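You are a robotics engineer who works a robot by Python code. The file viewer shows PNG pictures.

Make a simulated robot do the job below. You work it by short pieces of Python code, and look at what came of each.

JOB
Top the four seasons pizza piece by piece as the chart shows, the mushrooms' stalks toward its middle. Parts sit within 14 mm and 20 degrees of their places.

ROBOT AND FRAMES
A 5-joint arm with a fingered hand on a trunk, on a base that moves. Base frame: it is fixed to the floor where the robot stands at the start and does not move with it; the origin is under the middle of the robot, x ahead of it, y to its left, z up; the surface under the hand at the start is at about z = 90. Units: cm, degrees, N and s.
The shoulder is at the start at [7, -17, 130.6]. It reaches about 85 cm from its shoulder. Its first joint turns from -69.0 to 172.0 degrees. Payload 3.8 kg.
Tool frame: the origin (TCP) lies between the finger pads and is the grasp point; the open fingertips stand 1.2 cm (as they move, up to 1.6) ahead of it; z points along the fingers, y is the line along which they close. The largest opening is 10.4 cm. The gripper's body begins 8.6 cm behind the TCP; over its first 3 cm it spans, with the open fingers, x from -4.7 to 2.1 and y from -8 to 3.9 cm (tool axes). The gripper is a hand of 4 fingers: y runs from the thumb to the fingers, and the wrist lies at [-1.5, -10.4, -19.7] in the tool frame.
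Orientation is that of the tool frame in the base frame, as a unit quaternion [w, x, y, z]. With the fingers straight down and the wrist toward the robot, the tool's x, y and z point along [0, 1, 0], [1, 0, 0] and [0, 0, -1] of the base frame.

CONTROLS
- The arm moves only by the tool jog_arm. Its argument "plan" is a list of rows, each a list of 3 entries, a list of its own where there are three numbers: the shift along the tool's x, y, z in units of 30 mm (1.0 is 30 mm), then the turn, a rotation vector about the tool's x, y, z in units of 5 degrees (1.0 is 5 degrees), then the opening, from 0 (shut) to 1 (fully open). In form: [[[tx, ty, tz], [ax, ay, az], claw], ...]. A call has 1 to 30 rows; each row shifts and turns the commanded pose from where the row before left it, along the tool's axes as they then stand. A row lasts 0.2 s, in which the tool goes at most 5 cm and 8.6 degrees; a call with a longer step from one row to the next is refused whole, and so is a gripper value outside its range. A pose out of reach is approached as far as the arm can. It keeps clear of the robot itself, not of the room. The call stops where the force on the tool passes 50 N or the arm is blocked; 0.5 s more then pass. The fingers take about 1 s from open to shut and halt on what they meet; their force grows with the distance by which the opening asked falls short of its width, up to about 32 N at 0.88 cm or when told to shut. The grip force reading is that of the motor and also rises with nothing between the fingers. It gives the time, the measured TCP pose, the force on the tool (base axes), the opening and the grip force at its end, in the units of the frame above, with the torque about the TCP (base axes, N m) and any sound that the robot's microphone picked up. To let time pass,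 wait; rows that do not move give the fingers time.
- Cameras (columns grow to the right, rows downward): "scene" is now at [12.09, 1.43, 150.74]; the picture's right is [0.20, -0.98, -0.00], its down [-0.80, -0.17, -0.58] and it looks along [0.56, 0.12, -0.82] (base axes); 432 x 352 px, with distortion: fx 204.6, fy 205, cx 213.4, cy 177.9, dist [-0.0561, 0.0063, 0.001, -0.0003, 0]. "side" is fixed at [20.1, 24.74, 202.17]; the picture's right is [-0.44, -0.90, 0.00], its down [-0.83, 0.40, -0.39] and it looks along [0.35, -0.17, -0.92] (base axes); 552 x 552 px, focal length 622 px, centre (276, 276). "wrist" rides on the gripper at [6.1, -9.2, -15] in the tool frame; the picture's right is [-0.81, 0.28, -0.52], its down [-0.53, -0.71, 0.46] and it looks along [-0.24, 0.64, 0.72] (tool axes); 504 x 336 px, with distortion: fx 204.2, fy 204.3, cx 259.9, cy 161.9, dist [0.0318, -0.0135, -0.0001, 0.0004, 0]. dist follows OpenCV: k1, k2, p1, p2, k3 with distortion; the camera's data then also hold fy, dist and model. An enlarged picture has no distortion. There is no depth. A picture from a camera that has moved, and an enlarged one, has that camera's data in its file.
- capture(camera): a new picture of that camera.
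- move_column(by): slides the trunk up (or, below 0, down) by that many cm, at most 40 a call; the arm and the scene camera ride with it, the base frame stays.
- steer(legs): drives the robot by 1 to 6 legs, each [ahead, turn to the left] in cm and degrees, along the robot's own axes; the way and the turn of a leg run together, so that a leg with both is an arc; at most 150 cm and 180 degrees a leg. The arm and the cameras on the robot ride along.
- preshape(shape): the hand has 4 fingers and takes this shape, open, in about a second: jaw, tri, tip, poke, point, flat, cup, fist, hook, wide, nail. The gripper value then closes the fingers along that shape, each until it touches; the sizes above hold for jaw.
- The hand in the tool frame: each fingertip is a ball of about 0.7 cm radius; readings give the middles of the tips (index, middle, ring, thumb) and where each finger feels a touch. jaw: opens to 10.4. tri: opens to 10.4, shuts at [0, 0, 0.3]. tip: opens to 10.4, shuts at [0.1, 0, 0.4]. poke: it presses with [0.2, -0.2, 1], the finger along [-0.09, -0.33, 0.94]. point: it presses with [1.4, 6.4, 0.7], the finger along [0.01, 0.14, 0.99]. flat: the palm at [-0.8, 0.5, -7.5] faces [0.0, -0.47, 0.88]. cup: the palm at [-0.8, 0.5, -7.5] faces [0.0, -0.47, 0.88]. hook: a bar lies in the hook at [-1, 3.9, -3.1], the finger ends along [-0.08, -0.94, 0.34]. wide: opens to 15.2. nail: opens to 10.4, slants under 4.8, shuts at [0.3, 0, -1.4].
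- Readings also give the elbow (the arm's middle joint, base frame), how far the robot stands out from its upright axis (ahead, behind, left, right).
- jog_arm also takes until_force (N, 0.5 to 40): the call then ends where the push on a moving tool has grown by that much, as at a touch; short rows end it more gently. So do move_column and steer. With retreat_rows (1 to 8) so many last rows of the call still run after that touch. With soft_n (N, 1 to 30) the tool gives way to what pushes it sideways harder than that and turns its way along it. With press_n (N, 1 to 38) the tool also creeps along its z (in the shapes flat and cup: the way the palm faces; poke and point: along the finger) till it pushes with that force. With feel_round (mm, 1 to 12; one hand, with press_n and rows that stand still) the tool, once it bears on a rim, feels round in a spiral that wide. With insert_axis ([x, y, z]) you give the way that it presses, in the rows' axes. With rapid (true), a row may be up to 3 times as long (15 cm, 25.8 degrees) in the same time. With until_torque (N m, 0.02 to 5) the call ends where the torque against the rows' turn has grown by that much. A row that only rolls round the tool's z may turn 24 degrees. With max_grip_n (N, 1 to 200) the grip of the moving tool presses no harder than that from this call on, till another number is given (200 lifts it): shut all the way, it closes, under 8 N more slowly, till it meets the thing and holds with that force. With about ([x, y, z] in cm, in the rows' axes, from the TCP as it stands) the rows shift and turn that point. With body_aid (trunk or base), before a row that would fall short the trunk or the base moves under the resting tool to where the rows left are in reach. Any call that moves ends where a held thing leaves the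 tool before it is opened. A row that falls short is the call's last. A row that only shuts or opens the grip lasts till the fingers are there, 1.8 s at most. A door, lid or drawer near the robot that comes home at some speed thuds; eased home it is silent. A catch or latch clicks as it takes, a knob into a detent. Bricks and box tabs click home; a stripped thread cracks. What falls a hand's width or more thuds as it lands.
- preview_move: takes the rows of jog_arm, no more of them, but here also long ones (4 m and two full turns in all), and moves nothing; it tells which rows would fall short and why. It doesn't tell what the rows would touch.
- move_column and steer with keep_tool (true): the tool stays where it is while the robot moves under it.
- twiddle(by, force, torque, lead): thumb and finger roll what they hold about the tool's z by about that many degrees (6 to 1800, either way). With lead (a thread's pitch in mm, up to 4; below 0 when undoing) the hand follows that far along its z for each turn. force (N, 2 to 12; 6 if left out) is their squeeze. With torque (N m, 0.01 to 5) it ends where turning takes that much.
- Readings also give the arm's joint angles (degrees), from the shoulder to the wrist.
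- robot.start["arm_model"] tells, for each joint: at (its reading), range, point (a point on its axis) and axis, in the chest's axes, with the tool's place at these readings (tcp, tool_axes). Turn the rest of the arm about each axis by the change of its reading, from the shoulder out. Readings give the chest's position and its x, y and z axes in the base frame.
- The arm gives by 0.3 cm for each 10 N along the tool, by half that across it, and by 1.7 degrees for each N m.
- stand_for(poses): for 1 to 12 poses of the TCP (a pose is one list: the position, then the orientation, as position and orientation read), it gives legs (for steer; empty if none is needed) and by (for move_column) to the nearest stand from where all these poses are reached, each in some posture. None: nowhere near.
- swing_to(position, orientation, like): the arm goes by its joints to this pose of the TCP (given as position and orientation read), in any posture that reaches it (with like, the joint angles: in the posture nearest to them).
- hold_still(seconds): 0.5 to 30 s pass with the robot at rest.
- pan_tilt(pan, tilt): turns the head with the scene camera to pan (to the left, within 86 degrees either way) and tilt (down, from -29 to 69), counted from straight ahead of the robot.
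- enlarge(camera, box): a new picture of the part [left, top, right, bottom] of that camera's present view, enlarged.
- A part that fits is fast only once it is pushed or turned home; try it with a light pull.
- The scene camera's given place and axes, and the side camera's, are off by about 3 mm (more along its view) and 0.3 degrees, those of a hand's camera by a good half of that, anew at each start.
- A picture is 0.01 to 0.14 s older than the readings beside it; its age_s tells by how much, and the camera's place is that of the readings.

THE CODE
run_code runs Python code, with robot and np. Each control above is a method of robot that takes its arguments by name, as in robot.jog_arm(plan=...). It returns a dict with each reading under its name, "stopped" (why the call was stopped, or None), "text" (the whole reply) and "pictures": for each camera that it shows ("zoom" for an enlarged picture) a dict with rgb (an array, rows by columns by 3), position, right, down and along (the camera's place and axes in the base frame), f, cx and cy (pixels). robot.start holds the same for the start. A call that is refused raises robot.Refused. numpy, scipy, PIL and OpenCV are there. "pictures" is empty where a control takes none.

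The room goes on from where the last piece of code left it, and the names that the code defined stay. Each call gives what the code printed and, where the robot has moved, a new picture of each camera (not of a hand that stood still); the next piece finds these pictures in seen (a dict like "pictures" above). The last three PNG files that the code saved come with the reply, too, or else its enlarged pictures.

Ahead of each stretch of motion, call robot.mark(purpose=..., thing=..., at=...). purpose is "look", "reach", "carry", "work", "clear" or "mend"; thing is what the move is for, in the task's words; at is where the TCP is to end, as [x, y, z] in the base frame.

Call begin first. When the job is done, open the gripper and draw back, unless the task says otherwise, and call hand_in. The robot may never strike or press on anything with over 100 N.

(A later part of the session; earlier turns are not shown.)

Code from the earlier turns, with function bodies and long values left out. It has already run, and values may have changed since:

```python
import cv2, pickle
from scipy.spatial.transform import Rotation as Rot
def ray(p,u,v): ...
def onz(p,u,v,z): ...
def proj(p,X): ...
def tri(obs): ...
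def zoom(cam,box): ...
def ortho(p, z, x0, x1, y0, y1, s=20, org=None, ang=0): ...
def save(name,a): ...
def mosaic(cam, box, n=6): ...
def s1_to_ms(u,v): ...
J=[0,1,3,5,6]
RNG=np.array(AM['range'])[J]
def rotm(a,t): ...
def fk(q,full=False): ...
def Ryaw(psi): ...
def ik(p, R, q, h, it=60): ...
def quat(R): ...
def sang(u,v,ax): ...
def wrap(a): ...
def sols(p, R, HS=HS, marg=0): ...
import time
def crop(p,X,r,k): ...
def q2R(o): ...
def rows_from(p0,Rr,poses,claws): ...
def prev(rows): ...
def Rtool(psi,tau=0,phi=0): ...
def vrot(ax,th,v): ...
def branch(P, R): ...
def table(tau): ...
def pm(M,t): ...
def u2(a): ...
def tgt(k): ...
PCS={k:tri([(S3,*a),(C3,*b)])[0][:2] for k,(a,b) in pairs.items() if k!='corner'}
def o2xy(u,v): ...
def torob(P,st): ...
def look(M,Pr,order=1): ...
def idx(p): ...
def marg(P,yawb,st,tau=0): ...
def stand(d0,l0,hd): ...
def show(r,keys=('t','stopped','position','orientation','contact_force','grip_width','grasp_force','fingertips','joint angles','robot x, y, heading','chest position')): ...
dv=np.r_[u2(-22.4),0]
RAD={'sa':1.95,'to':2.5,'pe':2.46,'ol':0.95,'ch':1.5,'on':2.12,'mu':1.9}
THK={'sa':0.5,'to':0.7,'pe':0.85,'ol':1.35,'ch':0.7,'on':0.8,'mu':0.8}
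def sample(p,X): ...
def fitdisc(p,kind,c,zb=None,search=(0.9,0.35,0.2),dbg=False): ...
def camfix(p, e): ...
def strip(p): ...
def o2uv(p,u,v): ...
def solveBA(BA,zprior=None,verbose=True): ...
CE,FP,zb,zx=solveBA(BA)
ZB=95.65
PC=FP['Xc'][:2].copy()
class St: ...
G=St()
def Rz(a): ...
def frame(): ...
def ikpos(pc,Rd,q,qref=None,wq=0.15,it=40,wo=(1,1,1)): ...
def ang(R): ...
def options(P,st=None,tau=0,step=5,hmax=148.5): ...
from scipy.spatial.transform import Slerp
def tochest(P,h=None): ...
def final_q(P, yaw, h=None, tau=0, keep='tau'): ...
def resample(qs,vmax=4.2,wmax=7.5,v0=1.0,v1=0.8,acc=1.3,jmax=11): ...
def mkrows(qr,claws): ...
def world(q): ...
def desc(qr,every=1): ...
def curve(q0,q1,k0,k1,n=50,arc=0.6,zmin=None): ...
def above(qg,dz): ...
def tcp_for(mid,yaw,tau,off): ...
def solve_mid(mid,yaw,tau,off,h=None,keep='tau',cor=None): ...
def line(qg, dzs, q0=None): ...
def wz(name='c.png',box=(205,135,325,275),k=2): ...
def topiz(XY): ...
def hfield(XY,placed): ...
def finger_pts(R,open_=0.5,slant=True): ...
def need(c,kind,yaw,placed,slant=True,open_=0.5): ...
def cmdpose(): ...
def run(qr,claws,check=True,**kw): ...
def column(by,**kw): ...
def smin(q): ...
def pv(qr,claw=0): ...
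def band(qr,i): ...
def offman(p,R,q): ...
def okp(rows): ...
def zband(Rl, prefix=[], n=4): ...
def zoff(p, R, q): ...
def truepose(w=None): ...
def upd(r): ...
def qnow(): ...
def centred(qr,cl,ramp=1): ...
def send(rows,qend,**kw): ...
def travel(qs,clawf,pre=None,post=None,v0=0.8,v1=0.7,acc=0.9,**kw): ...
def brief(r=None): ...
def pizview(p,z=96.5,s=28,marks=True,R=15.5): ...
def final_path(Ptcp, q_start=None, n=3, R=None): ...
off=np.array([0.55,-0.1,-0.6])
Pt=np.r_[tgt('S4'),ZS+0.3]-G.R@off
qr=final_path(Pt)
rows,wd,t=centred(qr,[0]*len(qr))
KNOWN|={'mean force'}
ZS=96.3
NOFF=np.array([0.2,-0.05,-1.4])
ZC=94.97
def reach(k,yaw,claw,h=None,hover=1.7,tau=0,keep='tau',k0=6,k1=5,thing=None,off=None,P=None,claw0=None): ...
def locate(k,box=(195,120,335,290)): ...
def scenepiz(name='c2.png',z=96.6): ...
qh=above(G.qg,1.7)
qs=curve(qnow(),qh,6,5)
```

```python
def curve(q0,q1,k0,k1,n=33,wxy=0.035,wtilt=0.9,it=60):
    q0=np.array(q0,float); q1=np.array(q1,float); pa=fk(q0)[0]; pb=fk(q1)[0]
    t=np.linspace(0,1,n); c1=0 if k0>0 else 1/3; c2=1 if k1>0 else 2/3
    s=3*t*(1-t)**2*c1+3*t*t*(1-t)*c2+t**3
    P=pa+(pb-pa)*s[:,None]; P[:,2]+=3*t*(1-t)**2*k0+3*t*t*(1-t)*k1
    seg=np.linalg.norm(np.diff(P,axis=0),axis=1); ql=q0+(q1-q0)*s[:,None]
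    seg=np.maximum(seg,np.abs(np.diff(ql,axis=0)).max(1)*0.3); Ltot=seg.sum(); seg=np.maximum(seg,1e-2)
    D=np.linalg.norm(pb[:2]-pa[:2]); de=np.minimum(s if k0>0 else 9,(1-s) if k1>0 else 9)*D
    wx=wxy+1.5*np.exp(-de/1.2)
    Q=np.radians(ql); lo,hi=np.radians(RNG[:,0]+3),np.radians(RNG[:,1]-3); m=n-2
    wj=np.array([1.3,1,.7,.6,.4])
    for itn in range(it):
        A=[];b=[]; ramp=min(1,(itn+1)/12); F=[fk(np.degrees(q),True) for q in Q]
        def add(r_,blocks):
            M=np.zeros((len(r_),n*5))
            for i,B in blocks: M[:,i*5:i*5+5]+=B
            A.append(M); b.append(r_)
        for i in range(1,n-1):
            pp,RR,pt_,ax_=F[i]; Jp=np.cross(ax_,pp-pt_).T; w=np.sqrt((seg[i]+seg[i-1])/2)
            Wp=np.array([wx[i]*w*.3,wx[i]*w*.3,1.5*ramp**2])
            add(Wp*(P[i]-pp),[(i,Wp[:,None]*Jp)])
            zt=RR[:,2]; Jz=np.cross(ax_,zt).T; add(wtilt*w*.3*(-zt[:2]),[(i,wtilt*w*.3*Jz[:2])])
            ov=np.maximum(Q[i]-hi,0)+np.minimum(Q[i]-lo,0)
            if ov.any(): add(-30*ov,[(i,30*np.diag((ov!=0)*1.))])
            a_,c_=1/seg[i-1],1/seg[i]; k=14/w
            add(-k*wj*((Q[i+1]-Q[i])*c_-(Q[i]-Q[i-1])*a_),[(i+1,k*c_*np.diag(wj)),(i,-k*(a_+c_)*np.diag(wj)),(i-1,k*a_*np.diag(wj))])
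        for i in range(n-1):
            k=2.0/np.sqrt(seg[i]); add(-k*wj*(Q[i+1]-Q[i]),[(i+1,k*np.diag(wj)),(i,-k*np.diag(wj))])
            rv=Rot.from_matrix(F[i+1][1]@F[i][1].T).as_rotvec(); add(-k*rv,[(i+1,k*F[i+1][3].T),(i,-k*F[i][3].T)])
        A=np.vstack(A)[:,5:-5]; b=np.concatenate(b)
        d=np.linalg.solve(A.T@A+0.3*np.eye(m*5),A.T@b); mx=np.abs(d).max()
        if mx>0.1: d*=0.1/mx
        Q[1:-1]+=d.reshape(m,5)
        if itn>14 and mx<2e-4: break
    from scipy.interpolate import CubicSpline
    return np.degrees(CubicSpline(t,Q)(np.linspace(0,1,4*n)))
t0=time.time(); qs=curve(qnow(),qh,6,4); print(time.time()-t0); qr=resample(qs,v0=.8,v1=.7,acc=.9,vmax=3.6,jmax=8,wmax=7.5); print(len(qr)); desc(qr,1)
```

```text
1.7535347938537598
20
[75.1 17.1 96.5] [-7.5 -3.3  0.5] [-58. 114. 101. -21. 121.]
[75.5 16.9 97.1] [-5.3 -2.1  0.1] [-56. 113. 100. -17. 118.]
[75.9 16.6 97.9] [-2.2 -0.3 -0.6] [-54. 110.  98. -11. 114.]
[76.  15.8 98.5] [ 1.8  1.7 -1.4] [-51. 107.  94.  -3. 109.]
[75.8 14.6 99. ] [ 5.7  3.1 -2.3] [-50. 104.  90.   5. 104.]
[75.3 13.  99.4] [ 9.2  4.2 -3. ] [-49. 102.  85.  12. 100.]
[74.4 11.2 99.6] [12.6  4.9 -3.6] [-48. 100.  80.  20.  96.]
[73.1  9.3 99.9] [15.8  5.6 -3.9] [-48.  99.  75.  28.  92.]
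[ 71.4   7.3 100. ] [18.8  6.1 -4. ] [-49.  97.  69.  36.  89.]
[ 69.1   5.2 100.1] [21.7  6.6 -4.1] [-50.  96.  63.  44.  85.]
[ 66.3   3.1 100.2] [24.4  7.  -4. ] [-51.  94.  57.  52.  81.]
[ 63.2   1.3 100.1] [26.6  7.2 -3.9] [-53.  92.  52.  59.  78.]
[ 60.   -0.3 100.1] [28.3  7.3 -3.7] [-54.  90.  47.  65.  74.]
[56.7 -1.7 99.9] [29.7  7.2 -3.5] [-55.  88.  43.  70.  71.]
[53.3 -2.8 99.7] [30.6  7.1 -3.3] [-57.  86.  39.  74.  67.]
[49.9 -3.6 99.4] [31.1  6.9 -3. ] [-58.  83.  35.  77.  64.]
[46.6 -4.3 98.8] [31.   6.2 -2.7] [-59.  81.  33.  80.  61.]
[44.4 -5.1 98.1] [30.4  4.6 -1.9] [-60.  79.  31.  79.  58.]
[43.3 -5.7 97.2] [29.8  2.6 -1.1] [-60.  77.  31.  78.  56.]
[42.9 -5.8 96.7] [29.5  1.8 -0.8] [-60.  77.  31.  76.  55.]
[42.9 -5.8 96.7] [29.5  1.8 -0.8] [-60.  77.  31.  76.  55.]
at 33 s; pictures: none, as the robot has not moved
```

```python
import inspect
def curve(q0,q1,k0,k1,n=33,wxy=0.045,wtilt=0.9,it=60):
    q0=np.array(q0,float); q1=np.array(q1,float); pa=fk(q0)[0]; pb=fk(q1)[0]
    t=np.linspace(0,1,n); c1=0 if k0>0 else 1/3; c2=1 if k1>0 else 2/3
    s=3*t*(1-t)**2*c1+3*t*t*(1-t)*c2+t**3
    P=pa+(pb-pa)*s[:,None]; P[:,2]+=3*t*(1-t)**2*k0+3*t*t*(1-t)*k1
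    seg=np.linalg.norm(np.diff(P,axis=0),axis=1); ql=q0+(q1-q0)*s[:,None]
    seg=np.maximum(seg,np.abs(np.diff(ql,axis=0)).max(1)*0.3); seg=np.maximum(seg,1e-2)
    D=np.linalg.norm(pb[:2]-pa[:2]); de=np.minimum(s if k0>0 else 9+0*s,(1-s) if k1>0 else 9+0*s)*D
    wx=wxy+5*np.exp(-de/0.7)
    Q=np.radians(ql); lo,hi=np.radians(RNG[:,0]+3),np.radians(RNG[:,1]-3); m=n-2
    wj=np.array([1.3,1,.7,.6,.4])
    for itn in range(it):
        A=[];b=[]; ramp=min(1,(itn+1)/12); F=[fk(np.degrees(q),True) for q in Q]
        def add(r_,blocks):
            M=np.zeros((len(r_),n*5))
            for i,B in blocks: M[:,i*5:i*5+5]+=B
            A.append(M); b.append(r_)
        for i in range(1,n-1):
            pp,RR,pt_,ax_=F[i]; Jp=np.cross(ax_,pp-pt_).T; w=np.sqrt((seg[i]+seg[i-1])/2)
            Wp=np.array([wx[i]*w*.3,wx[i]*w*.3,1.5*ramp**2])
            add(Wp*(P[i]-pp),[(i,Wp[:,None]*Jp)])
            zt=RR[:,2]; Jz=np.cross(ax_,zt).T; add(wtilt*w*.3*(-zt[:2]),[(i,wtilt*w*.3*Jz[:2])])
            ov=np.maximum(Q[i]-hi,0)+np.minimum(Q[i]-lo,0)
            if ov.any(): add(-30*ov,[(i,30*np.diag((ov!=0)*1.))])
            a_,c_=1/seg[i-1],1/seg[i]; k=12/w
            add(-k*wj*((Q[i+1]-Q[i])*c_-(Q[i]-Q[i-1])*a_),[(i+1,k*c_*np.diag(wj)),(i,-k*(a_+c_)*np.diag(wj)),(i-1,k*a_*np.diag(wj))])
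        for i in range(n-1):
            k=2.0/np.sqrt(seg[i]); add(-k*wj*(Q[i+1]-Q[i]),[(i+1,k*np.diag(wj)),(i,-k*np.diag(wj))])
            rv=Rot.from_matrix(F[i+1][1]@F[i][1].T).as_rotvec(); add(-k*rv,[(i+1,k*F[i+1][3].T),(i,-k*F[i][3].T)])
        A=np.vstack(A)[:,5:-5]; b=np.concatenate(b)
        d=np.linalg.solve(A.T@A+0.3*np.eye(m*5),A.T@b); mx=np.abs(d).max()
        if mx>0.1: d*=0.1/mx
        Q[1:-1]+=d.reshape(m,5)
        if itn>14 and mx<2e-4: break
    from scipy.interpolate import CubicSpline
    out=np.degrees(CubicSpline(t,Q)(np.linspace(0,1,4*n)))
    Wd=[world(q) for q in out]; pw=np.array([x[0] for x in Wd]); tl=max(np.degrees(np.arccos(-x[1][2,2])) for x in Wd)
    G.pinfo=dict(tilt=round(tl,1),len=round(np.linalg.norm(np.diff(pw,axis=0),axis=1).sum(),1),D=round(D,1),dmax=round((pw@dv).max(),1),zmax=round(pw[:,2].max(),1))
    print('   path',{k:float(v) for k,v in G.pinfo.items()})
    assert tl<32 and (pw@dv).max()<75.5+0.5*max(0,pw[np.argmax(pw@dv),2]-97),G.pinfo
    return out
reach('sa4',29,0.46,thing='salami',k1=4)
f=locate('sa4'); sp=scenepiz()
```

```text
goal sa4 [-60.  76.  34.  72.  54.] [28.5 -0.   0. ]
   path {'tilt': 10.5, 'len': 45.2, 'D': 39.3, 'dmax': 64.7, 'zmax': 100.2}
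t 37.6 p [42.74 -5.77 96.29] ang [29.6  1.8 -0.9] F [0.8, -0.5, -0.4] w 4.81 gf 0.0 h 136.2 err [-0.12  0.04 -0.37] band [-0.39  0.03] z0 0.37
    tips [0.06, 3.05, -1.39] [0.06, -3.18, -1.43] touch None
seen sa4 [-0.14 -0.12] dr -0.04 n 61 in tool [ 0.05 -0.15  0.64]
at 38 s; pictures: scene, wrist, side, c.png, c2.png
```

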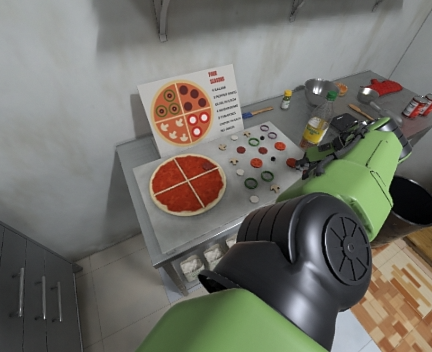

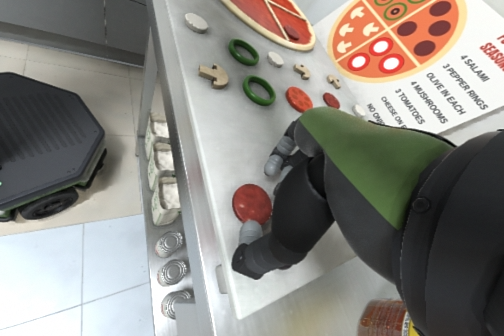

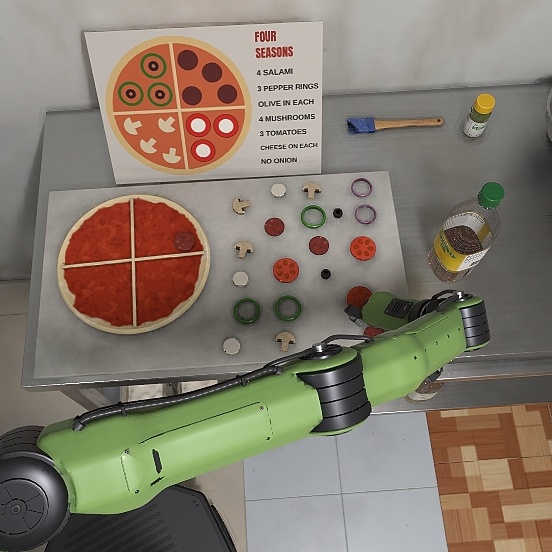

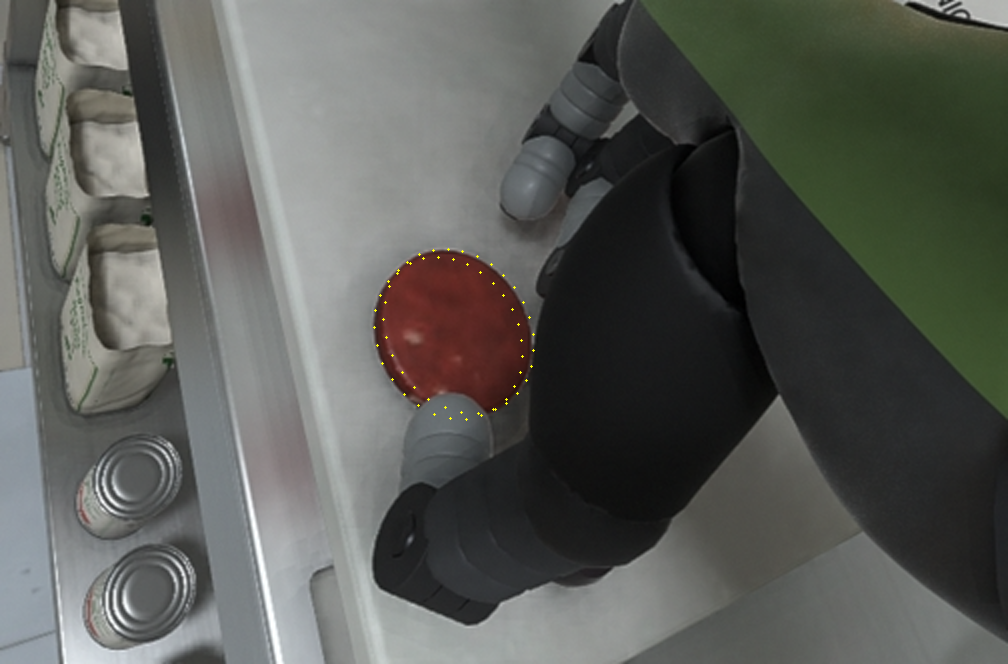

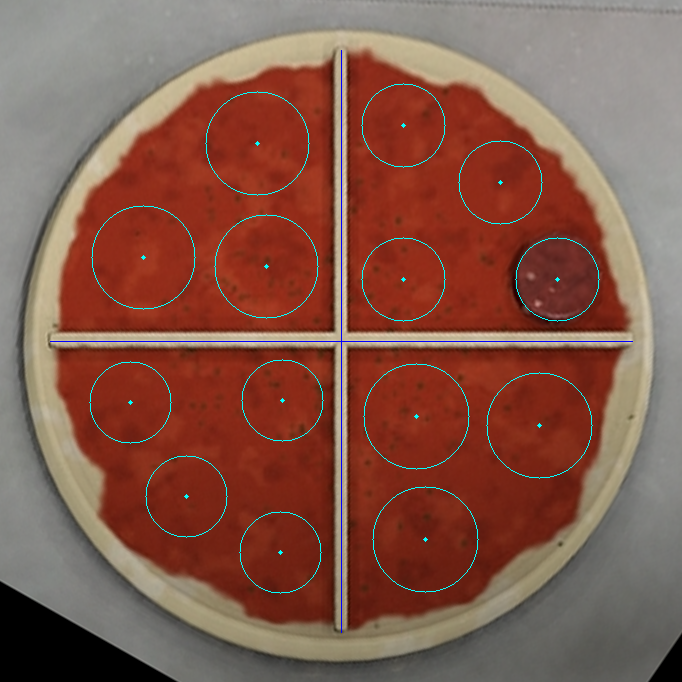

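```python
def relrows(qr,cl):
    if np.isscalar(cl): cl=[cl]*len(qr)
    p0,Ra=world(qnow()); return rows_from(p0,Ra,[world(q) for q in qr],cl)
def relpath(offs,Rend=None,wo=(3,.6,.4)):
    # offs: world displacements from the present pose
    q0=qnow(); p0,Ra=fk(q0); Rb=Rz(G.st[2]); out=[]; n=len(offs)
    zt=offs[-1][2]
    for d in offs:
        Rd=Ra if Rend is None else Slerp([0,1],Rot.from_matrix([Ra,Rend]))(np.clip(d[2]/(zt+.3) if abs(zt)>.5 else 1,0,1)).as_matrix()
        out.append(ikpos(p0+Rb.T@np.array(d),Rd,out[-1] if out else q0,q0,wq=.05,wo=wo))
    return out
def relsend(qr,cl,**kw):
    rows=relrows(qr,cl)
    if not okp(rows):
        rows,wd,t=centred(qr,[cl]*len(qr) if np.isscalar(cl) else cl); print('recentred',wd,t)
    return send(rows,qr[-1],**kw)
def touchdown(c,off=None,zc=None,force=2.5):
    off=NOFF if off is None else off; zc=ZC if zc is None else zc
    Rg=fk(G.qg)[1]; Rw=Rz(G.st[2])@Rg
    d=(np.r_[c,0]-Rw@off-G.p)[:2]; H=G.p[2]-zc
    hs=list(np.linspace(H,0.36,max(2,int(np.ceil((H-.36)/.5)))+1)[1:])+list(np.arange(0.24,-0.5,-0.12))
    offs=[np.r_[d*min(1,(i+1)/2),z-H] for i,z in enumerate(hs)]
    qr=relpath(offs,Rg); r=relsend(qr,G.claw,until_force=force)
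    print('touch at',G.p.round(2),'piece in tool',(G.R.T@(np.r_[c,ZB+.3]-G.p)).round(2),ang(G.R),r['contact_force'],r.get('touch'),str(r['stopped'])[:20],G.short)
    return r
def shut(n=5,press=3):
    kw=dict(press_n=press) if press else {}
    r=upd(robot.jog_arm(plan=[[[0,0,0],[0,0,0],0]],max_grip_n=n,**kw)); G.claw=0; brief(); return r
r=touchdown(f['c'])
if r['stopped']: shut(4); z=wz('c.png')
```

```text
touch at [42.61 -5.79 94.93] piece in tool [ 0.01 -0.02 -1.02] [28.5 -0.2 -0.1] [-0.1, 0.1, 0.2] [None, None, None, [-0.29, -2.59, -0.63]] stopped in row 8: th []
t 41.3 p [42.65 -5.9  95.02] ang [28.5 -0.2 -0.1] F [-0.2, -1.0, 3.8] w 3.39 gf 3.7 h 136.1 err [-0.11  0.15  0.16] band [-0.39  0.03] z0 -0.13
    tips [0.21, 2.32, -1.4] [0.21, -2.48, -1.52] touch [[0.31, 1.91, -1.25], None, None, [0.02, -1.96, -0.91]]
at 41 s; pictures: scene, wrist, side, c.png
```

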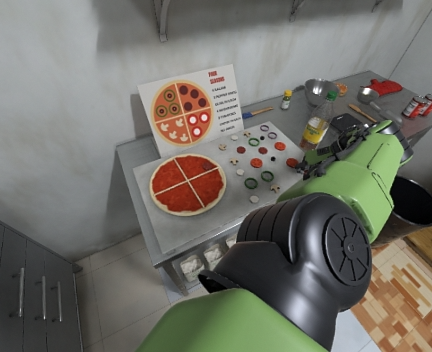

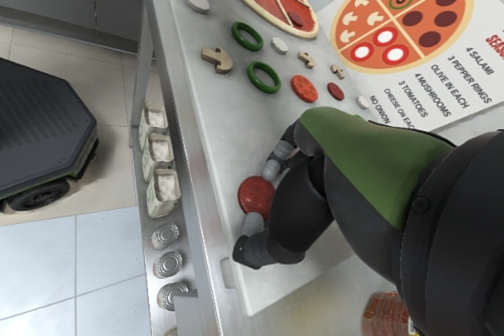

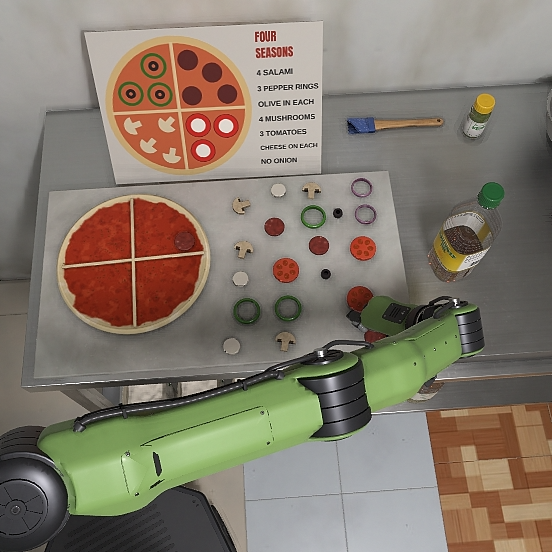

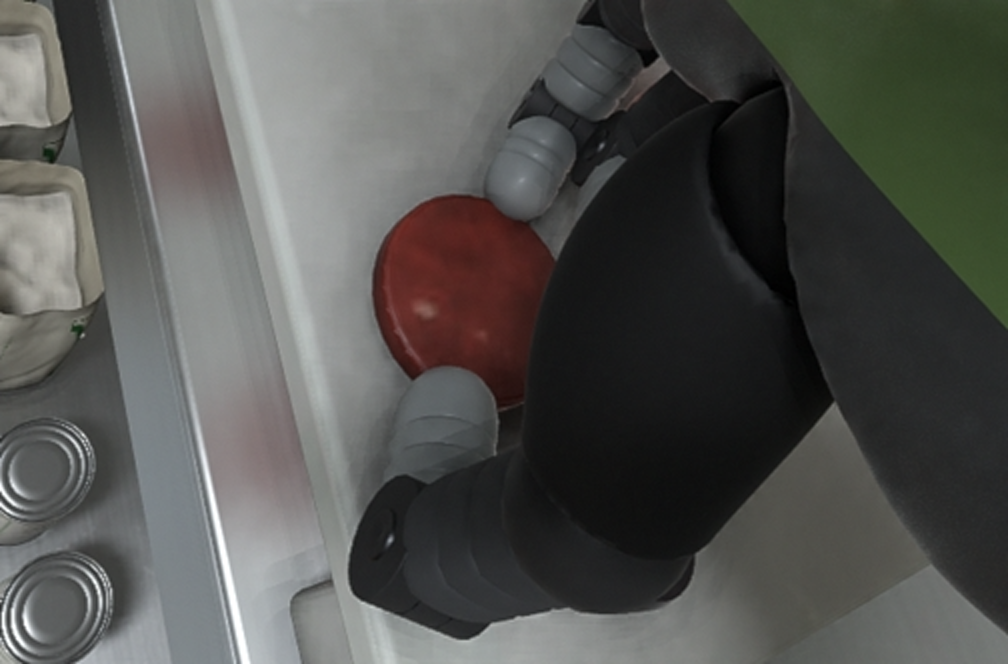

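```python
def upd(r):
    G.r=r; G.q=np.array(r['joint angles'])[J]
    G.pcam,G.R=truepose(); G.p=(G.pcam+np.array(r['position']))/2
    if G.log and np.abs(np.array(G.log[-1]['robot x, y, heading'])-r['robot x, y, heading']).max()>0.35: G.i0=len(G.log)
    G.log.append({k:v for k,v in r.items() if k not in('pictures','text')}); G.log[-1]['true']=(G.pcam,G.R)
    Ls=G.log[G.i0:]
    xy=np.mean([L['chest position'][:2] for L in Ls]+[r['robot x, y, heading'][:2]],0)
    hd=np.mean([np.degrees(np.arctan2(L['chest axes'][0][1],L['chest axes'][0][0])) for L in Ls[-4:]])
    G.st=np.r_[xy,hd]; G.h=148.6-r['trunk travel left (down, up)'][1]
    G.z0,G.qs=zoff(G.p,G.R,G.q); return r
def wcam(box):
    z=camfix(zoom('wrist',box),CE['wrist']); z['position']=z['position']+G.p-G.pcam; return z
def overlay(z,kind,c,zb,name='c.png'):
    img=np.ascontiguousarray(cv2.resize(z['rgb'],None,fx=1.5,fy=1.5,interpolation=cv2.INTER_CUBIC))
    if c is not None:
        th=np.radians(np.arange(0,360,12))
        for zz in ((zb,zb+THK[kind]) if kind!='ol' else (zb+THK[kind]/2,)):
            for u,v in proj(z,np.c_[c[0]+RAD[kind]*np.cos(th),c[1]+RAD[kind]*np.sin(th),np.full(len(th),zz)]): cv2.circle(img,(int(u*1.5),int(v*1.5)),1,(255,255,0),-1)
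    save(name,img)
def locate(k,box=(195,130,335,280),name='c.png'):
    z=wcam(box); f=fitdisc(z,k[:2],PCS[k],search=(0.5,0.25,0.15))
    if f: print('seen',k,(f['c']-PCS[k]).round(2),'dr',round(f['dr'],2),'n',f['n'],'in tool',(G.R.T@(np.r_[f['c'],ZB]-G.p)).round(2))
    overlay(z,k[:2],f and f['c'],ZB,name); return f
def held(kind,under=0.62,name='c.png'):
    z=wcam((195,130,335,280)); zb=G.p[2]+under
    f=fitdisc(z,kind,(G.p+G.R@[.25,0,-1])[:2],zb=zb,search=(0.5,0.25,0.15))
    o=None if f is None else G.R.T@(np.r_[f['c'],f['z']]-G.p)
    print('held at',None if f is None else (o.round(2),round(f['dr'],2),f['n'])); overlay(z,kind,f and f['c'],zb,name); return o
def carry(P,yaw,h,zrel,thing,hover=1.0,tau=0,keep='tau',k0=7,off=(0.3,-0.05,-1.0),k1=None):
    dh=0 if h is None else h-G.h
    robot.mark(purpose='carry',thing=thing,at=[float(P[0]),float(P[1]),zrel])
    if dh>0.5: column(dh); k0=max(0,k0-1.6*dh); dh=0; h=None
    qg=solve_mid([*P,zrel-off[2]],yaw,tau,np.array(off),h=h,keep=keep); G.qg=qg; qh=above(qg,hover)
    print('goal',qg.round(0),ang(world(qg)[1]))
    if k1 is None: k1=max(0,4+0.8*dh)
    r=travel(curve(qnow(),qh,k0,k1),0)
    if G.short or r['stopped']: brief(); raise RuntimeError('carry stopped')
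    if dh<-0.5: column(max(dh-.3,zrel+hover-G.p[2]))
    brief()
def setdown(P,zrel,off,claw,thing,n=3):
    Rg=fk(G.qg)[1]; Rw=Rz(G.st[2])@Rg
    d=np.r_[(np.r_[P,0]-Rw@np.array(off)-G.p)[:2],zrel-G.p[2]]
    offs=[d*[min(1,1.5*s),min(1,1.5*s),1-(1-s)**1.4] for s in np.arange(1,n+1)/n]
    r=relsend(relpath(offs,Rg),0); print('down',G.p.round(2),ang(G.R),r['contact_force'],r['grip_width'],G.short)
    robot.mark(purpose='clear',thing=thing,at=[float(x) for x in G.p])
    r=upd(robot.jog_arm(plan=[[[0,0,0],[0,0,0],claw]])); G.claw=claw; brief()
upd(G.r)
carry(tgt('S3'),20,130.4,96.2,'salami'); o=held('sa')
```

```text
goal [-49. 115. 100.   5.  98.] [25.7  0.  -0. ]
   path {'tilt': 10.4, 'len': 48.6, 'D': 45.6, 'dmax': 62.3, 'zmax': 102.8}
t 46.9 p [77.45 23.52 97.35] ang [27.1  2.9 -2.2] F [-0.5, 0.2, -1.4] w 3.21 gf 3.9 h 130.1 err [ 0.31 -0.17  0.38] band [0.36 0.9 ] z0 -0.2
    tips [0.16, 2.26, -1.3] [0.23, -2.48, -1.53] touch [[0.07, 1.95, -0.63], None, None, [0.11, -1.91, -0.81]]
held at (array([ 0.44,  0.23, -0.84]), np.float64(-0.14), 20)
at 47 s; pictures: scene, wrist, side, c.png
```

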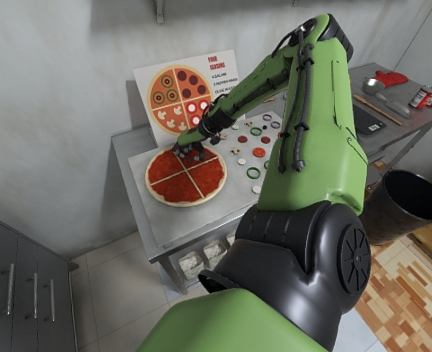

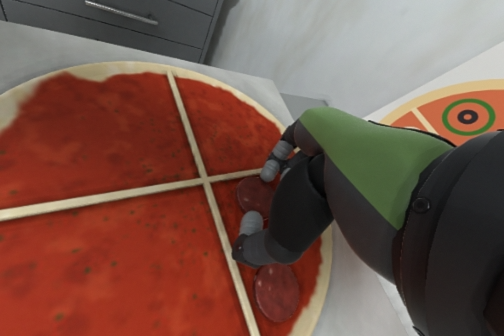

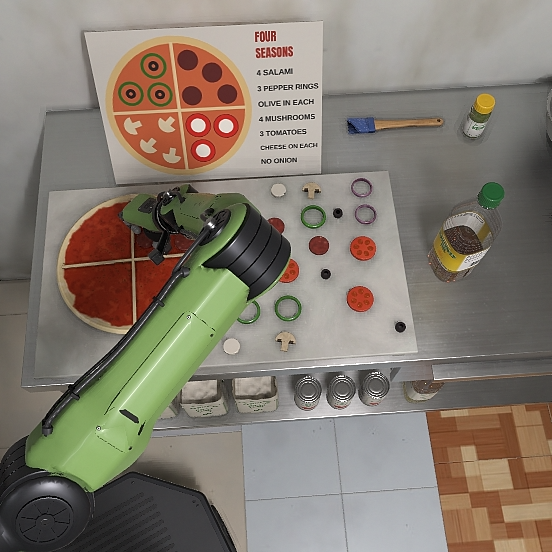

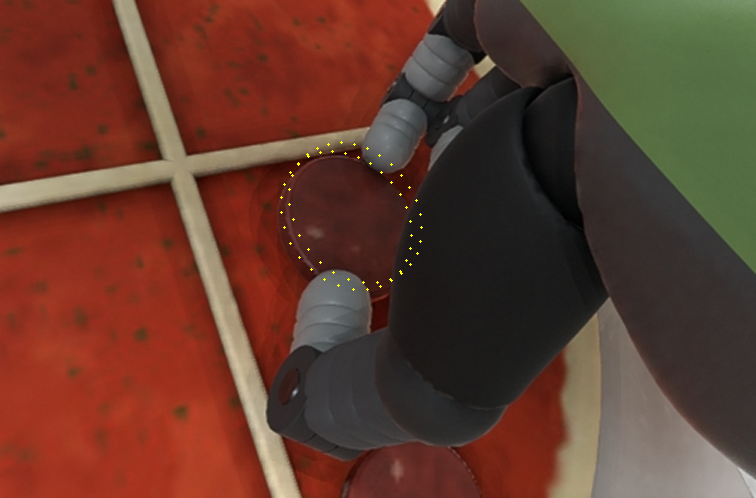

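```python
for L in G.log[-8:]:
    q=np.array(L['joint angles'])[J]; p=fk(q)[0]; pm_=(np.array(L['position'])+L['true'][0])/2
    print(L['t'],pm_.round(2),'chest z',L['chest position'][2],'travel',round(148.6-L['trunk travel left (down, up)'][1],1),'implied',(pm_-Rz(G.st[2])@p).round(2))
setdown(tgt('S3'),96.2,[0.35,-0.1,-0.9],0.44,'salami'); z=wz('c.png',k=1.5)
```

```text
31.5 [74.55 17.06 96.1 ] chest z 136.34 travel 136.1 implied [ 27.94  61.86 136.26]
32.8 [74.76 17.08 96.13] chest z 136.33 travel 136.1 implied [ 27.99  61.88 136.27]
37.6 [42.7  -5.72 96.36] chest z 136.12 travel 136.1 implied [ 27.96  61.8  136.09]
39.8 [42.62 -5.85 94.96] chest z 136.11 travel 136.0 implied [ 28.01  61.98 136.1 ]
41.3 [42.58 -5.91 95.11] chest z 136.12 travel 136.0 implied [ 28.03  61.88 136.33]
41.3 [42.58 -5.91 95.11] chest z 136.12 travel 136.0 implied [ 28.03  61.88 136.33]
45.6 [ 77.49  23.63 103.17] chest z 136.11 travel 136.0 implied [ 27.97  61.95 136.11]
46.9 [77.45 23.52 97.35] chest z 130.27 travel 130.1 implied [ 27.93  61.86 130.28]
down [77.28 23.79 96.15] [25.6  0.1 -0.1] [0.3, -0.2, 2.0] 3.26 []
t 49.1 p [77.26 23.79 96.12] ang [25.7  0.2 -0.1] F [-1.3, -0.2, 0.0] w 4.52 gf 0.0 h 130.1 err [0.04 0.01 0.15] band [0.36 0.9 ] z0 -0.07
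    tips [0.11, 3.05, -1.42] [0.14, -2.99, -1.57] touch None
at 49 s; pictures: scene, wrist, side, c.png
```

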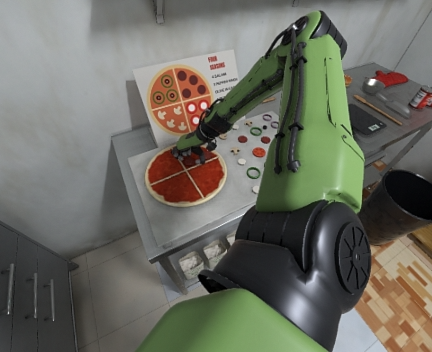

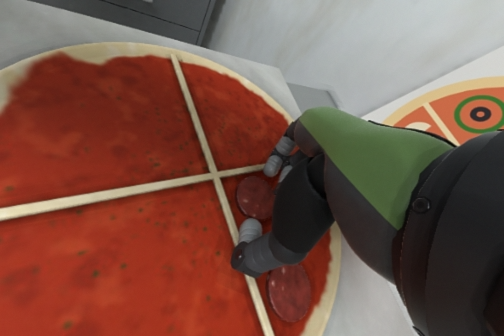

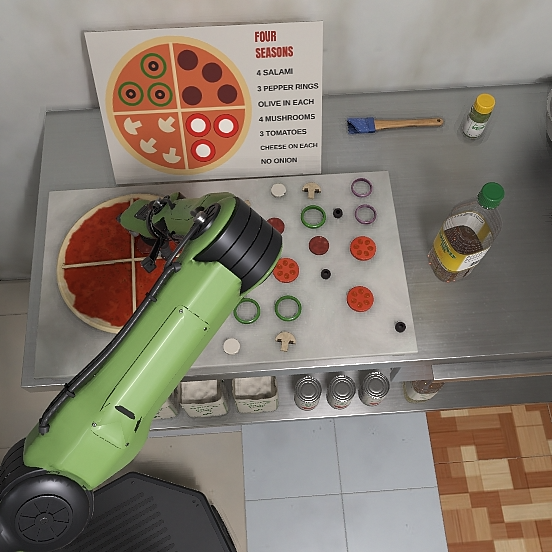

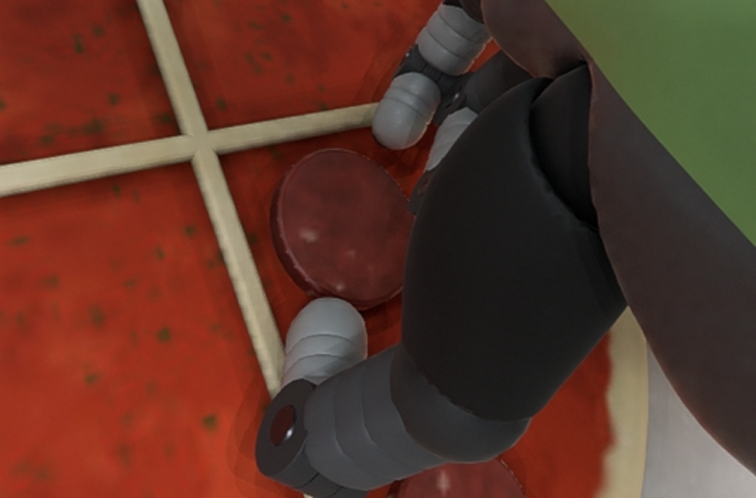

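```python
G.j0=len(G.log)-3
def upd(r):
    G.r=r; G.q=np.array(r['joint angles'])[J]
    G.pcam,G.R=truepose(); G.p=(G.pcam+np.array(r['position']))/2
    if G.log and np.abs(np.array(G.log[-1]['robot x, y, heading'])-r['robot x, y, heading']).max()>0.35: G.i0=len(G.log)
    if G.log and abs(G.log[-1]['trunk travel left (down, up)'][1]-r['trunk travel left (down, up)'][1])>0.35: G.j0=len(G.log)
    G.log.append({k:v for k,v in r.items() if k not in('pictures','text')}); G.log[-1]['true']=(G.pcam,G.R)
    Ls=G.log[G.i0:]
    xy=np.mean([L['chest position'][:2] for L in Ls]+[r['robot x, y, heading'][:2]],0)
    hd=np.mean([np.degrees(np.arctan2(L['chest axes'][0][1],L['chest axes'][0][0])) for L in Ls[-4:]])
    G.st=np.r_[xy,hd]; G.h=np.mean([[148.7-L['trunk travel left (down, up)'][1],L['chest position'][2]] for L in G.log[G.j0:]])
    G.z0,G.qs=zoff(G.p,G.R,G.q); return r
upd(G.r)
reach('sa2',17,0.46,thing='salami',k1=4)
f=locate('sa2'); sp=scenepiz()
```

```text
goal sa2 [-53.  93.  46.  52.  82.] [16.4 -0.   0. ]
   path {'tilt': 9.9, 'len': 35.3, 'D': 32.3, 'dmax': 64.2, 'zmax': 100.2}
t 52.7 p [62.96 -5.26 96.5 ] ang [17.6  2.  -0.1] F [1.1, 0.5, -0.3] w 4.69 gf 0.0 h 130.2 err [-0.04 -0.02 -0.16] band [-0.39  0.33] z0 0.18
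    tips [0.14, 3.08, -1.47] [0.04, -3.14, -1.42] touch None
seen sa2 [-0.04 -0.1 ] dr -0.01 n 62 in tool [ 0.1  -0.07  0.86]
at 53 s; pictures: scene, wrist, side, c.png, c2.png
```

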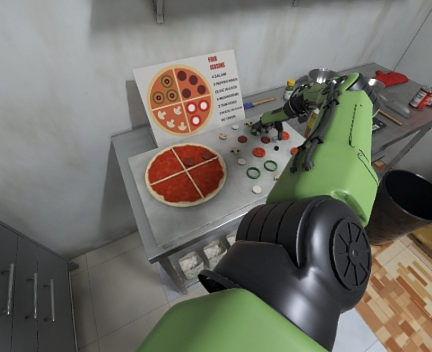

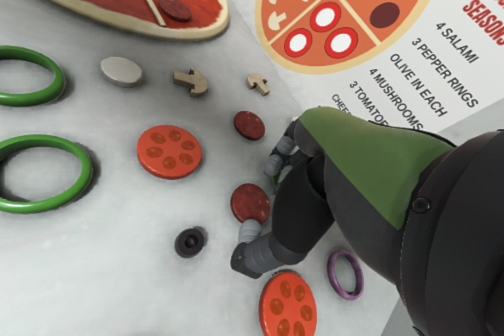

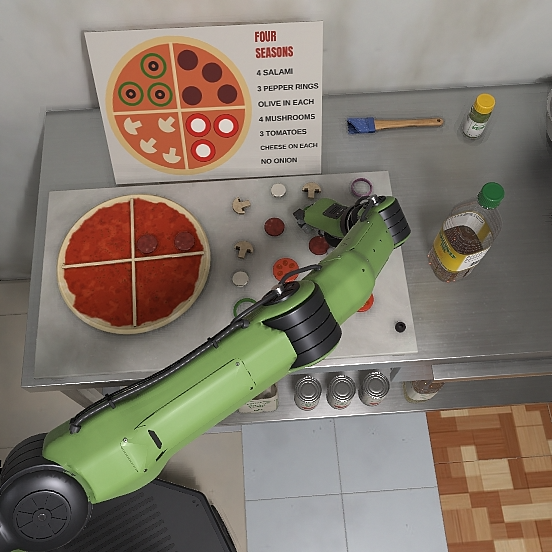

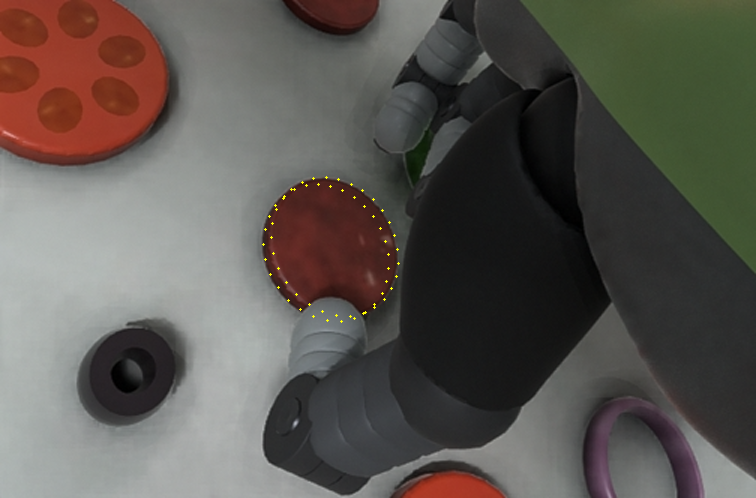

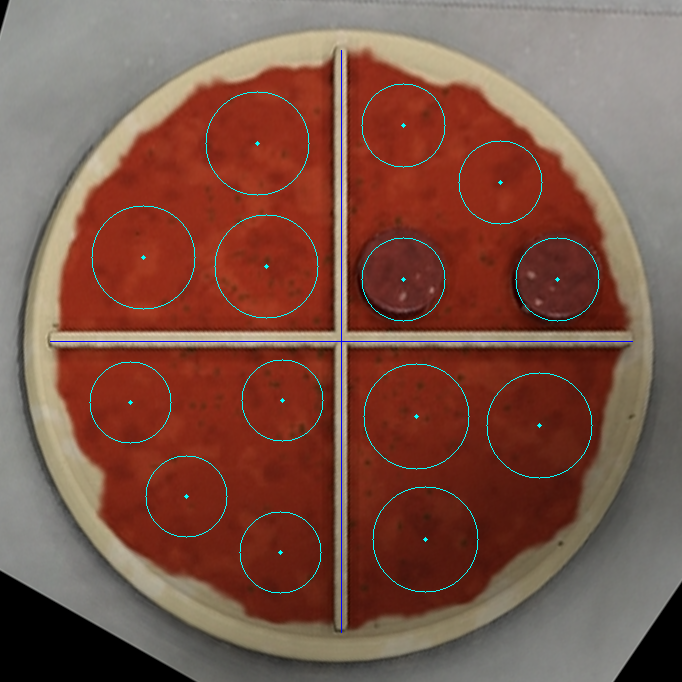

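```python
LEFT=set(PCS)-{'sa3','sa4'}
def gap(k,yaw,w,c=None):
    # least clearance of the open fingers (standing on the board) to the other pieces
    c=PCS[k] if c is None else c; best=(9,None)
    for j in LEFT-{k}:
        for sg in(1,-1):
            for s in np.arange(0,2.6,.3):
                P=c+sg*u2(yaw)*(w/2+.72+s*.8); zc_=.72+s*.6; rad=.75+.08*s
                dd=max(0,np.linalg.norm(P-PCS[j])-RAD[j[:2]]); g=np.hypot(dd,max(0,zc_-THK[j[:2]]))-rad
                if g<best[0]: best=(round(float(g),2),j)
    return best
print(gap('sa2',16.4,4.8))
r=touchdown(f['c'])
assert r['stopped']
shut(4); assert 3.0<G.r['grip_width']<3.8
LEFT-={'sa2'}
carry(tgt('S2'),6,None,96.3,'salami'); z=wz('c.png',k=1.5)
```

```text
(0.45, 'pe1')
touch at [62.95 -5.3  94.9 ] piece in tool [ 0.16 -0.04 -1.05] [16.2 -0.2  0.1] [-0.1, 0.2, 1.3] [[0.5, 2.78, -0.64], None, None, None] stopped in row 10: t []
t 56.5 p [63.   -5.36 94.91] ang [16.1 -0.4  0. ] F [-0.6, -0.3, 3.2] w 3.45 gf 4.0 h 130.2 err [-0.02  0.04  0.23] band [-0.39  0.33] z0 -0.06
    tips [0.21, 2.32, -1.43] [0.11, -2.49, -1.48] touch [[0.26, 1.91, -1.06], None, None, [0.14, -2.08, -1.12]]
goal [-51. 117.  92.   3. 111.] [10.5  0.  -0. ]
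   path {'tilt': 8.8, 'len': 32.3, 'D': 28.9, 'dmax': 66.9, 'zmax': 100.2}
t 59.0 p [77.81 13.26 99.77] ang [20.7  8.2 -3.8] F [0.4, -0.4, 0.6] w 3.14 gf 4.1 h 130.2 err [-1.95 -4.9   2.48] band [-0.09  0.45] z0 0.13
    tips [0.16, 2.31, -1.25] [0.29, -2.45, -1.59] touch [[0.13, 1.91, -0.78], None, None, [0.3, -1.96, -0.98]]
    !! out of reach, approached as far as the arm can row 10 (row 10: the arm can't take that pose from this posture; short by 2.8 cm and 3.0 degrees)
Traceback (most recent call last):
  File "code53", line 18, in <module>
    carry(tgt('S2'),6,None,96.3,'salami'); z=wz('c.png',k=1.5)
    ~~~~~^^^^^^^^^^^^^^^^^^^^^^^^^^^^^^^^
  File "code50", line 38, in carry
    if G.short or r['stopped']: brief(); raise RuntimeError('carry stopped')
                                         ^^^^^^^^^^^^^^^^^^^^^^^^^^^^^^^^^^^
RuntimeError: carry stopped
at 59 s; pictures: scene, wrist, side
```

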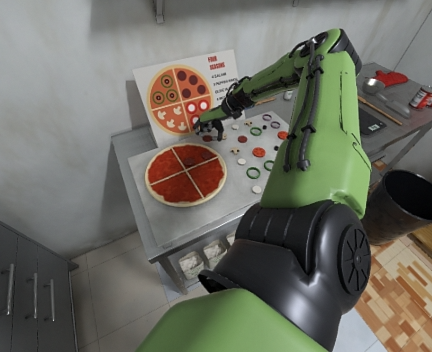

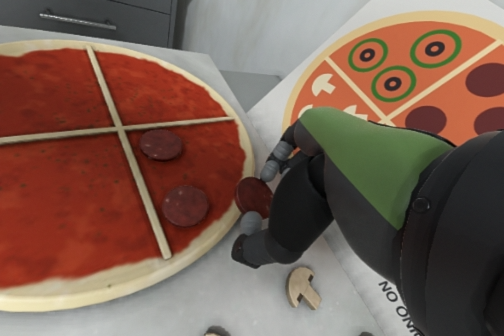

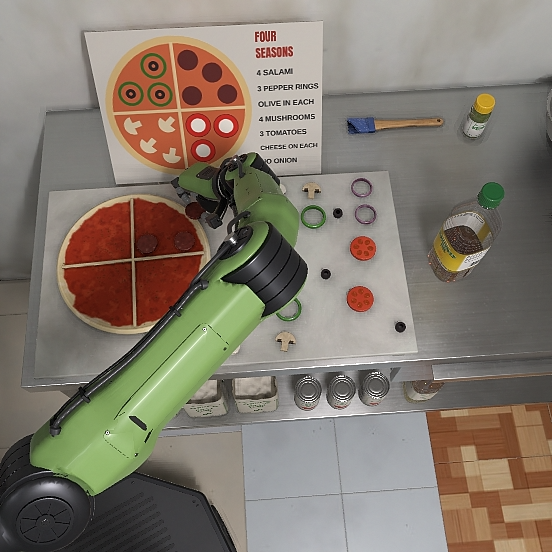

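```python
Lp=G.log[-2]; qa=zoff((Lp['true'][0]+np.array(Lp['position']))/2,Lp['true'][1],np.array(Lp['joint angles'])[J])[1]
qs=curve(qa,above(G.qg,1.0),7,4); qr=resample(qs,v0=.8,v1=.7,acc=.9,vmax=3.6,jmax=8,wmax=7.5)
def normal(q):
    pp,RR,pt_,ax_=fk(q,True); Jm=np.vstack([np.cross(ax_,pp-pt_).T,20*ax_.T]); n=np.linalg.svd(Jm)[0][:,-1]; n=n*np.sign(n[2]); return np.r_[Rz(G.st[2])@n[:3],Rz(G.st[2])@n[3:]]
for i,q in enumerate(qr): print(i+1,world(q)[0].round(2),ang(world(q)[1]),q.round(1),normal(q).round(2))
print(G.p.round(2),ang(G.R),G.q,zband(G.R,n=5)); print([np.round(x,2) for x in (cmdpose()[0],ang(cmdpose()[1]))])
z=wz('c.png',k=1.5)
```

```text
path {'tilt': 8.8, 'len': 32.3, 'D': 28.9, 'dmax': 66.9, 'zmax': 100.2}
1 [63.07 -5.29 95.41] [16.5  0.4 -0.1] [-53.3  92.9  45.1  53.3  82.3] [-0.32  0.54  0.34 -0.61 -0.12 -0.33]
2 [63.48 -4.76 96.68] [17.8  2.3 -0.5] [-53.   93.9  43.7  57.1  83.4] [-0.32  0.54  0.32 -0.62 -0.12 -0.33]
3 [64.86 -3.24 98.24] [20.2  4.7 -1.2] [-52.4  95.8  43.8  60.5  85. ] [-0.33  0.53  0.3  -0.62 -0.13 -0.34]
4 [67.39 -1.11 99.33] [22.3  5.8 -1.9] [-51.3  98.3  46.7  59.9  86.7] [-0.38  0.5   0.3  -0.62 -0.14 -0.35]
5 [69.99  1.29 99.89] [23.5  6.3 -2.6] [-50.1 100.6  51.2  56.9  88.6] [-0.42  0.46  0.31 -0.61 -0.14 -0.35]
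6 [ 72.39   3.95 100.16] [23.9  6.7 -3.1] [-48.9 102.7  56.4  52.6  90.8] [-0.47  0.41  0.33 -0.59 -0.14 -0.36]
7 [ 74.51   6.85 100.22] [23.6  7.2 -3.5] [-47.7 104.5  62.2  47.3  93.3] [-0.52  0.35  0.36 -0.58 -0.13 -0.36]
8 [ 76.31   9.95 100.09] [22.5  7.7 -3.8] [-46.7 106.2  68.5  40.9  96.4] [-0.56  0.29  0.39 -0.56 -0.11 -0.35]
9 [77.75 13.17 99.73] [20.6  8.  -3.6] [-46.1 108.1  75.3  33.3 100. ] [-0.61  0.21  0.43 -0.53 -0.07 -0.34]
10 [78.76 15.75 99.22] [18.2  7.4 -3. ] [-46.2 110.1  81.3  25.3 103.4] [-0.64  0.14  0.48 -0.5  -0.01 -0.31]
11 [79.42 17.27 98.61] [15.7  5.8 -2.5] [-46.7 111.9  85.9  17.8 106. ] [-0.65  0.08  0.52 -0.47  0.06 -0.28]
12 [79.7  17.89 98.  ] [13.7  4.1 -2.1] [-47.5 113.1  88.6  12.2 107.5] [-0.64  0.05  0.56 -0.44  0.14 -0.26]
13 [79.76 18.1  97.52] [12.4  2.8 -1.9] [-48.1 113.7  90.2   8.7 108.3] [-0.63  0.03  0.58 -0.41  0.19 -0.25]
14 [79.76 18.16 97.3 ] [11.8  2.2 -1.8] [-48.4 113.9  90.9   7.1 108.6] [-0.62  0.02  0.59 -0.4   0.21 -0.24]
[77.81 13.26 99.77] [20.7  8.2 -3.8] [-46.  108.2  75.4  33.3 100.1] [-0.39375, 0.76875]
[array([78.1 , 13.06, 99.69]), array([20.6,  8.2, -3.5])]
at 59 s; pictures: scene, wrist, side, c.png
```

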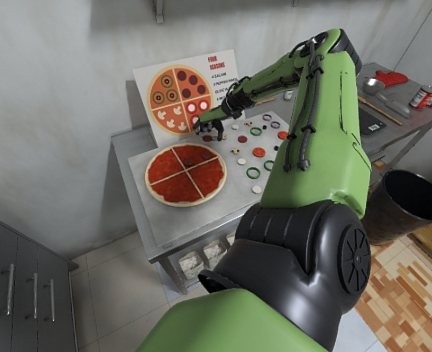

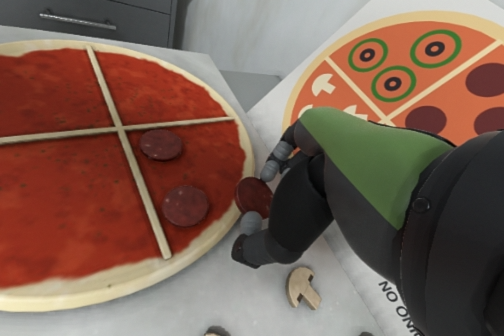

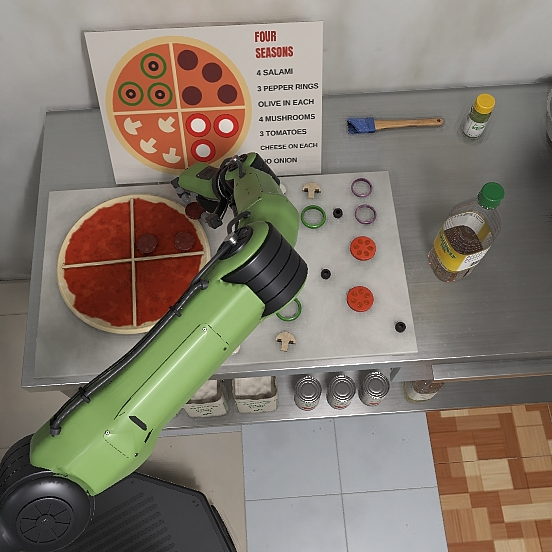

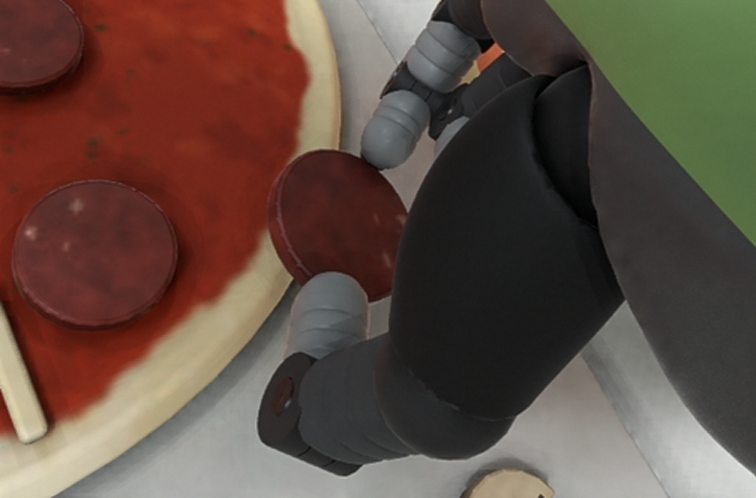

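```python
robot.mark(purpose='carry',thing='salami',at=[*tgt('S2'),96.3])
r=travel(curve(qnow(),above(G.qg,1.0),0,1.5),0); brief(); z=wz('c.png',k=1.5)
assert not G.short and G.r['grip_width']>2.8
setdown(tgt('S2'),96.3,[0.3,-0.1,-0.9],0.44,'salami'); z=wz('c2.png',k=1.5)
```

```text
path {'tilt': 9.0, 'len': 6.2, 'D': 5.3, 'dmax': 67.0, 'zmax': 99.9}
t 60.6 p [79.99 18.02 97.32] ang [11.9  2.3 -1.6] F [0.5, -0.2, -0.2] w 3.26 gf 3.2 h 130.2 err [ 0.23 -0.15  0.03] band [-0.09  0.63] z0 0.19
    tips [0.15, 2.26, -1.4] [0.03, -2.56, -1.48] touch [[0.15, 1.85, -0.67], None, None, [0.33, -1.88, -1.07]]
down [79.94 18.06 96.43] [10.9  0.3  0.2] [0.6, 0.0, 0.0] 3.3 []
t 62.9 p [79.93 18.03 96.46] ang [10.8  0.3  0.1] F [-0.4, 0.4, 0.9] w 4.58 gf 0.0 h 130.2 err [ 0.13 -0.12 -0.06] band [-0.09  0.63] z0 0.07
    tips [0.09, 2.94, -1.36] [0.12, -3.1, -1.48] touch None
at 63 s; pictures: scene, wrist, side, c.png, c2.png
```

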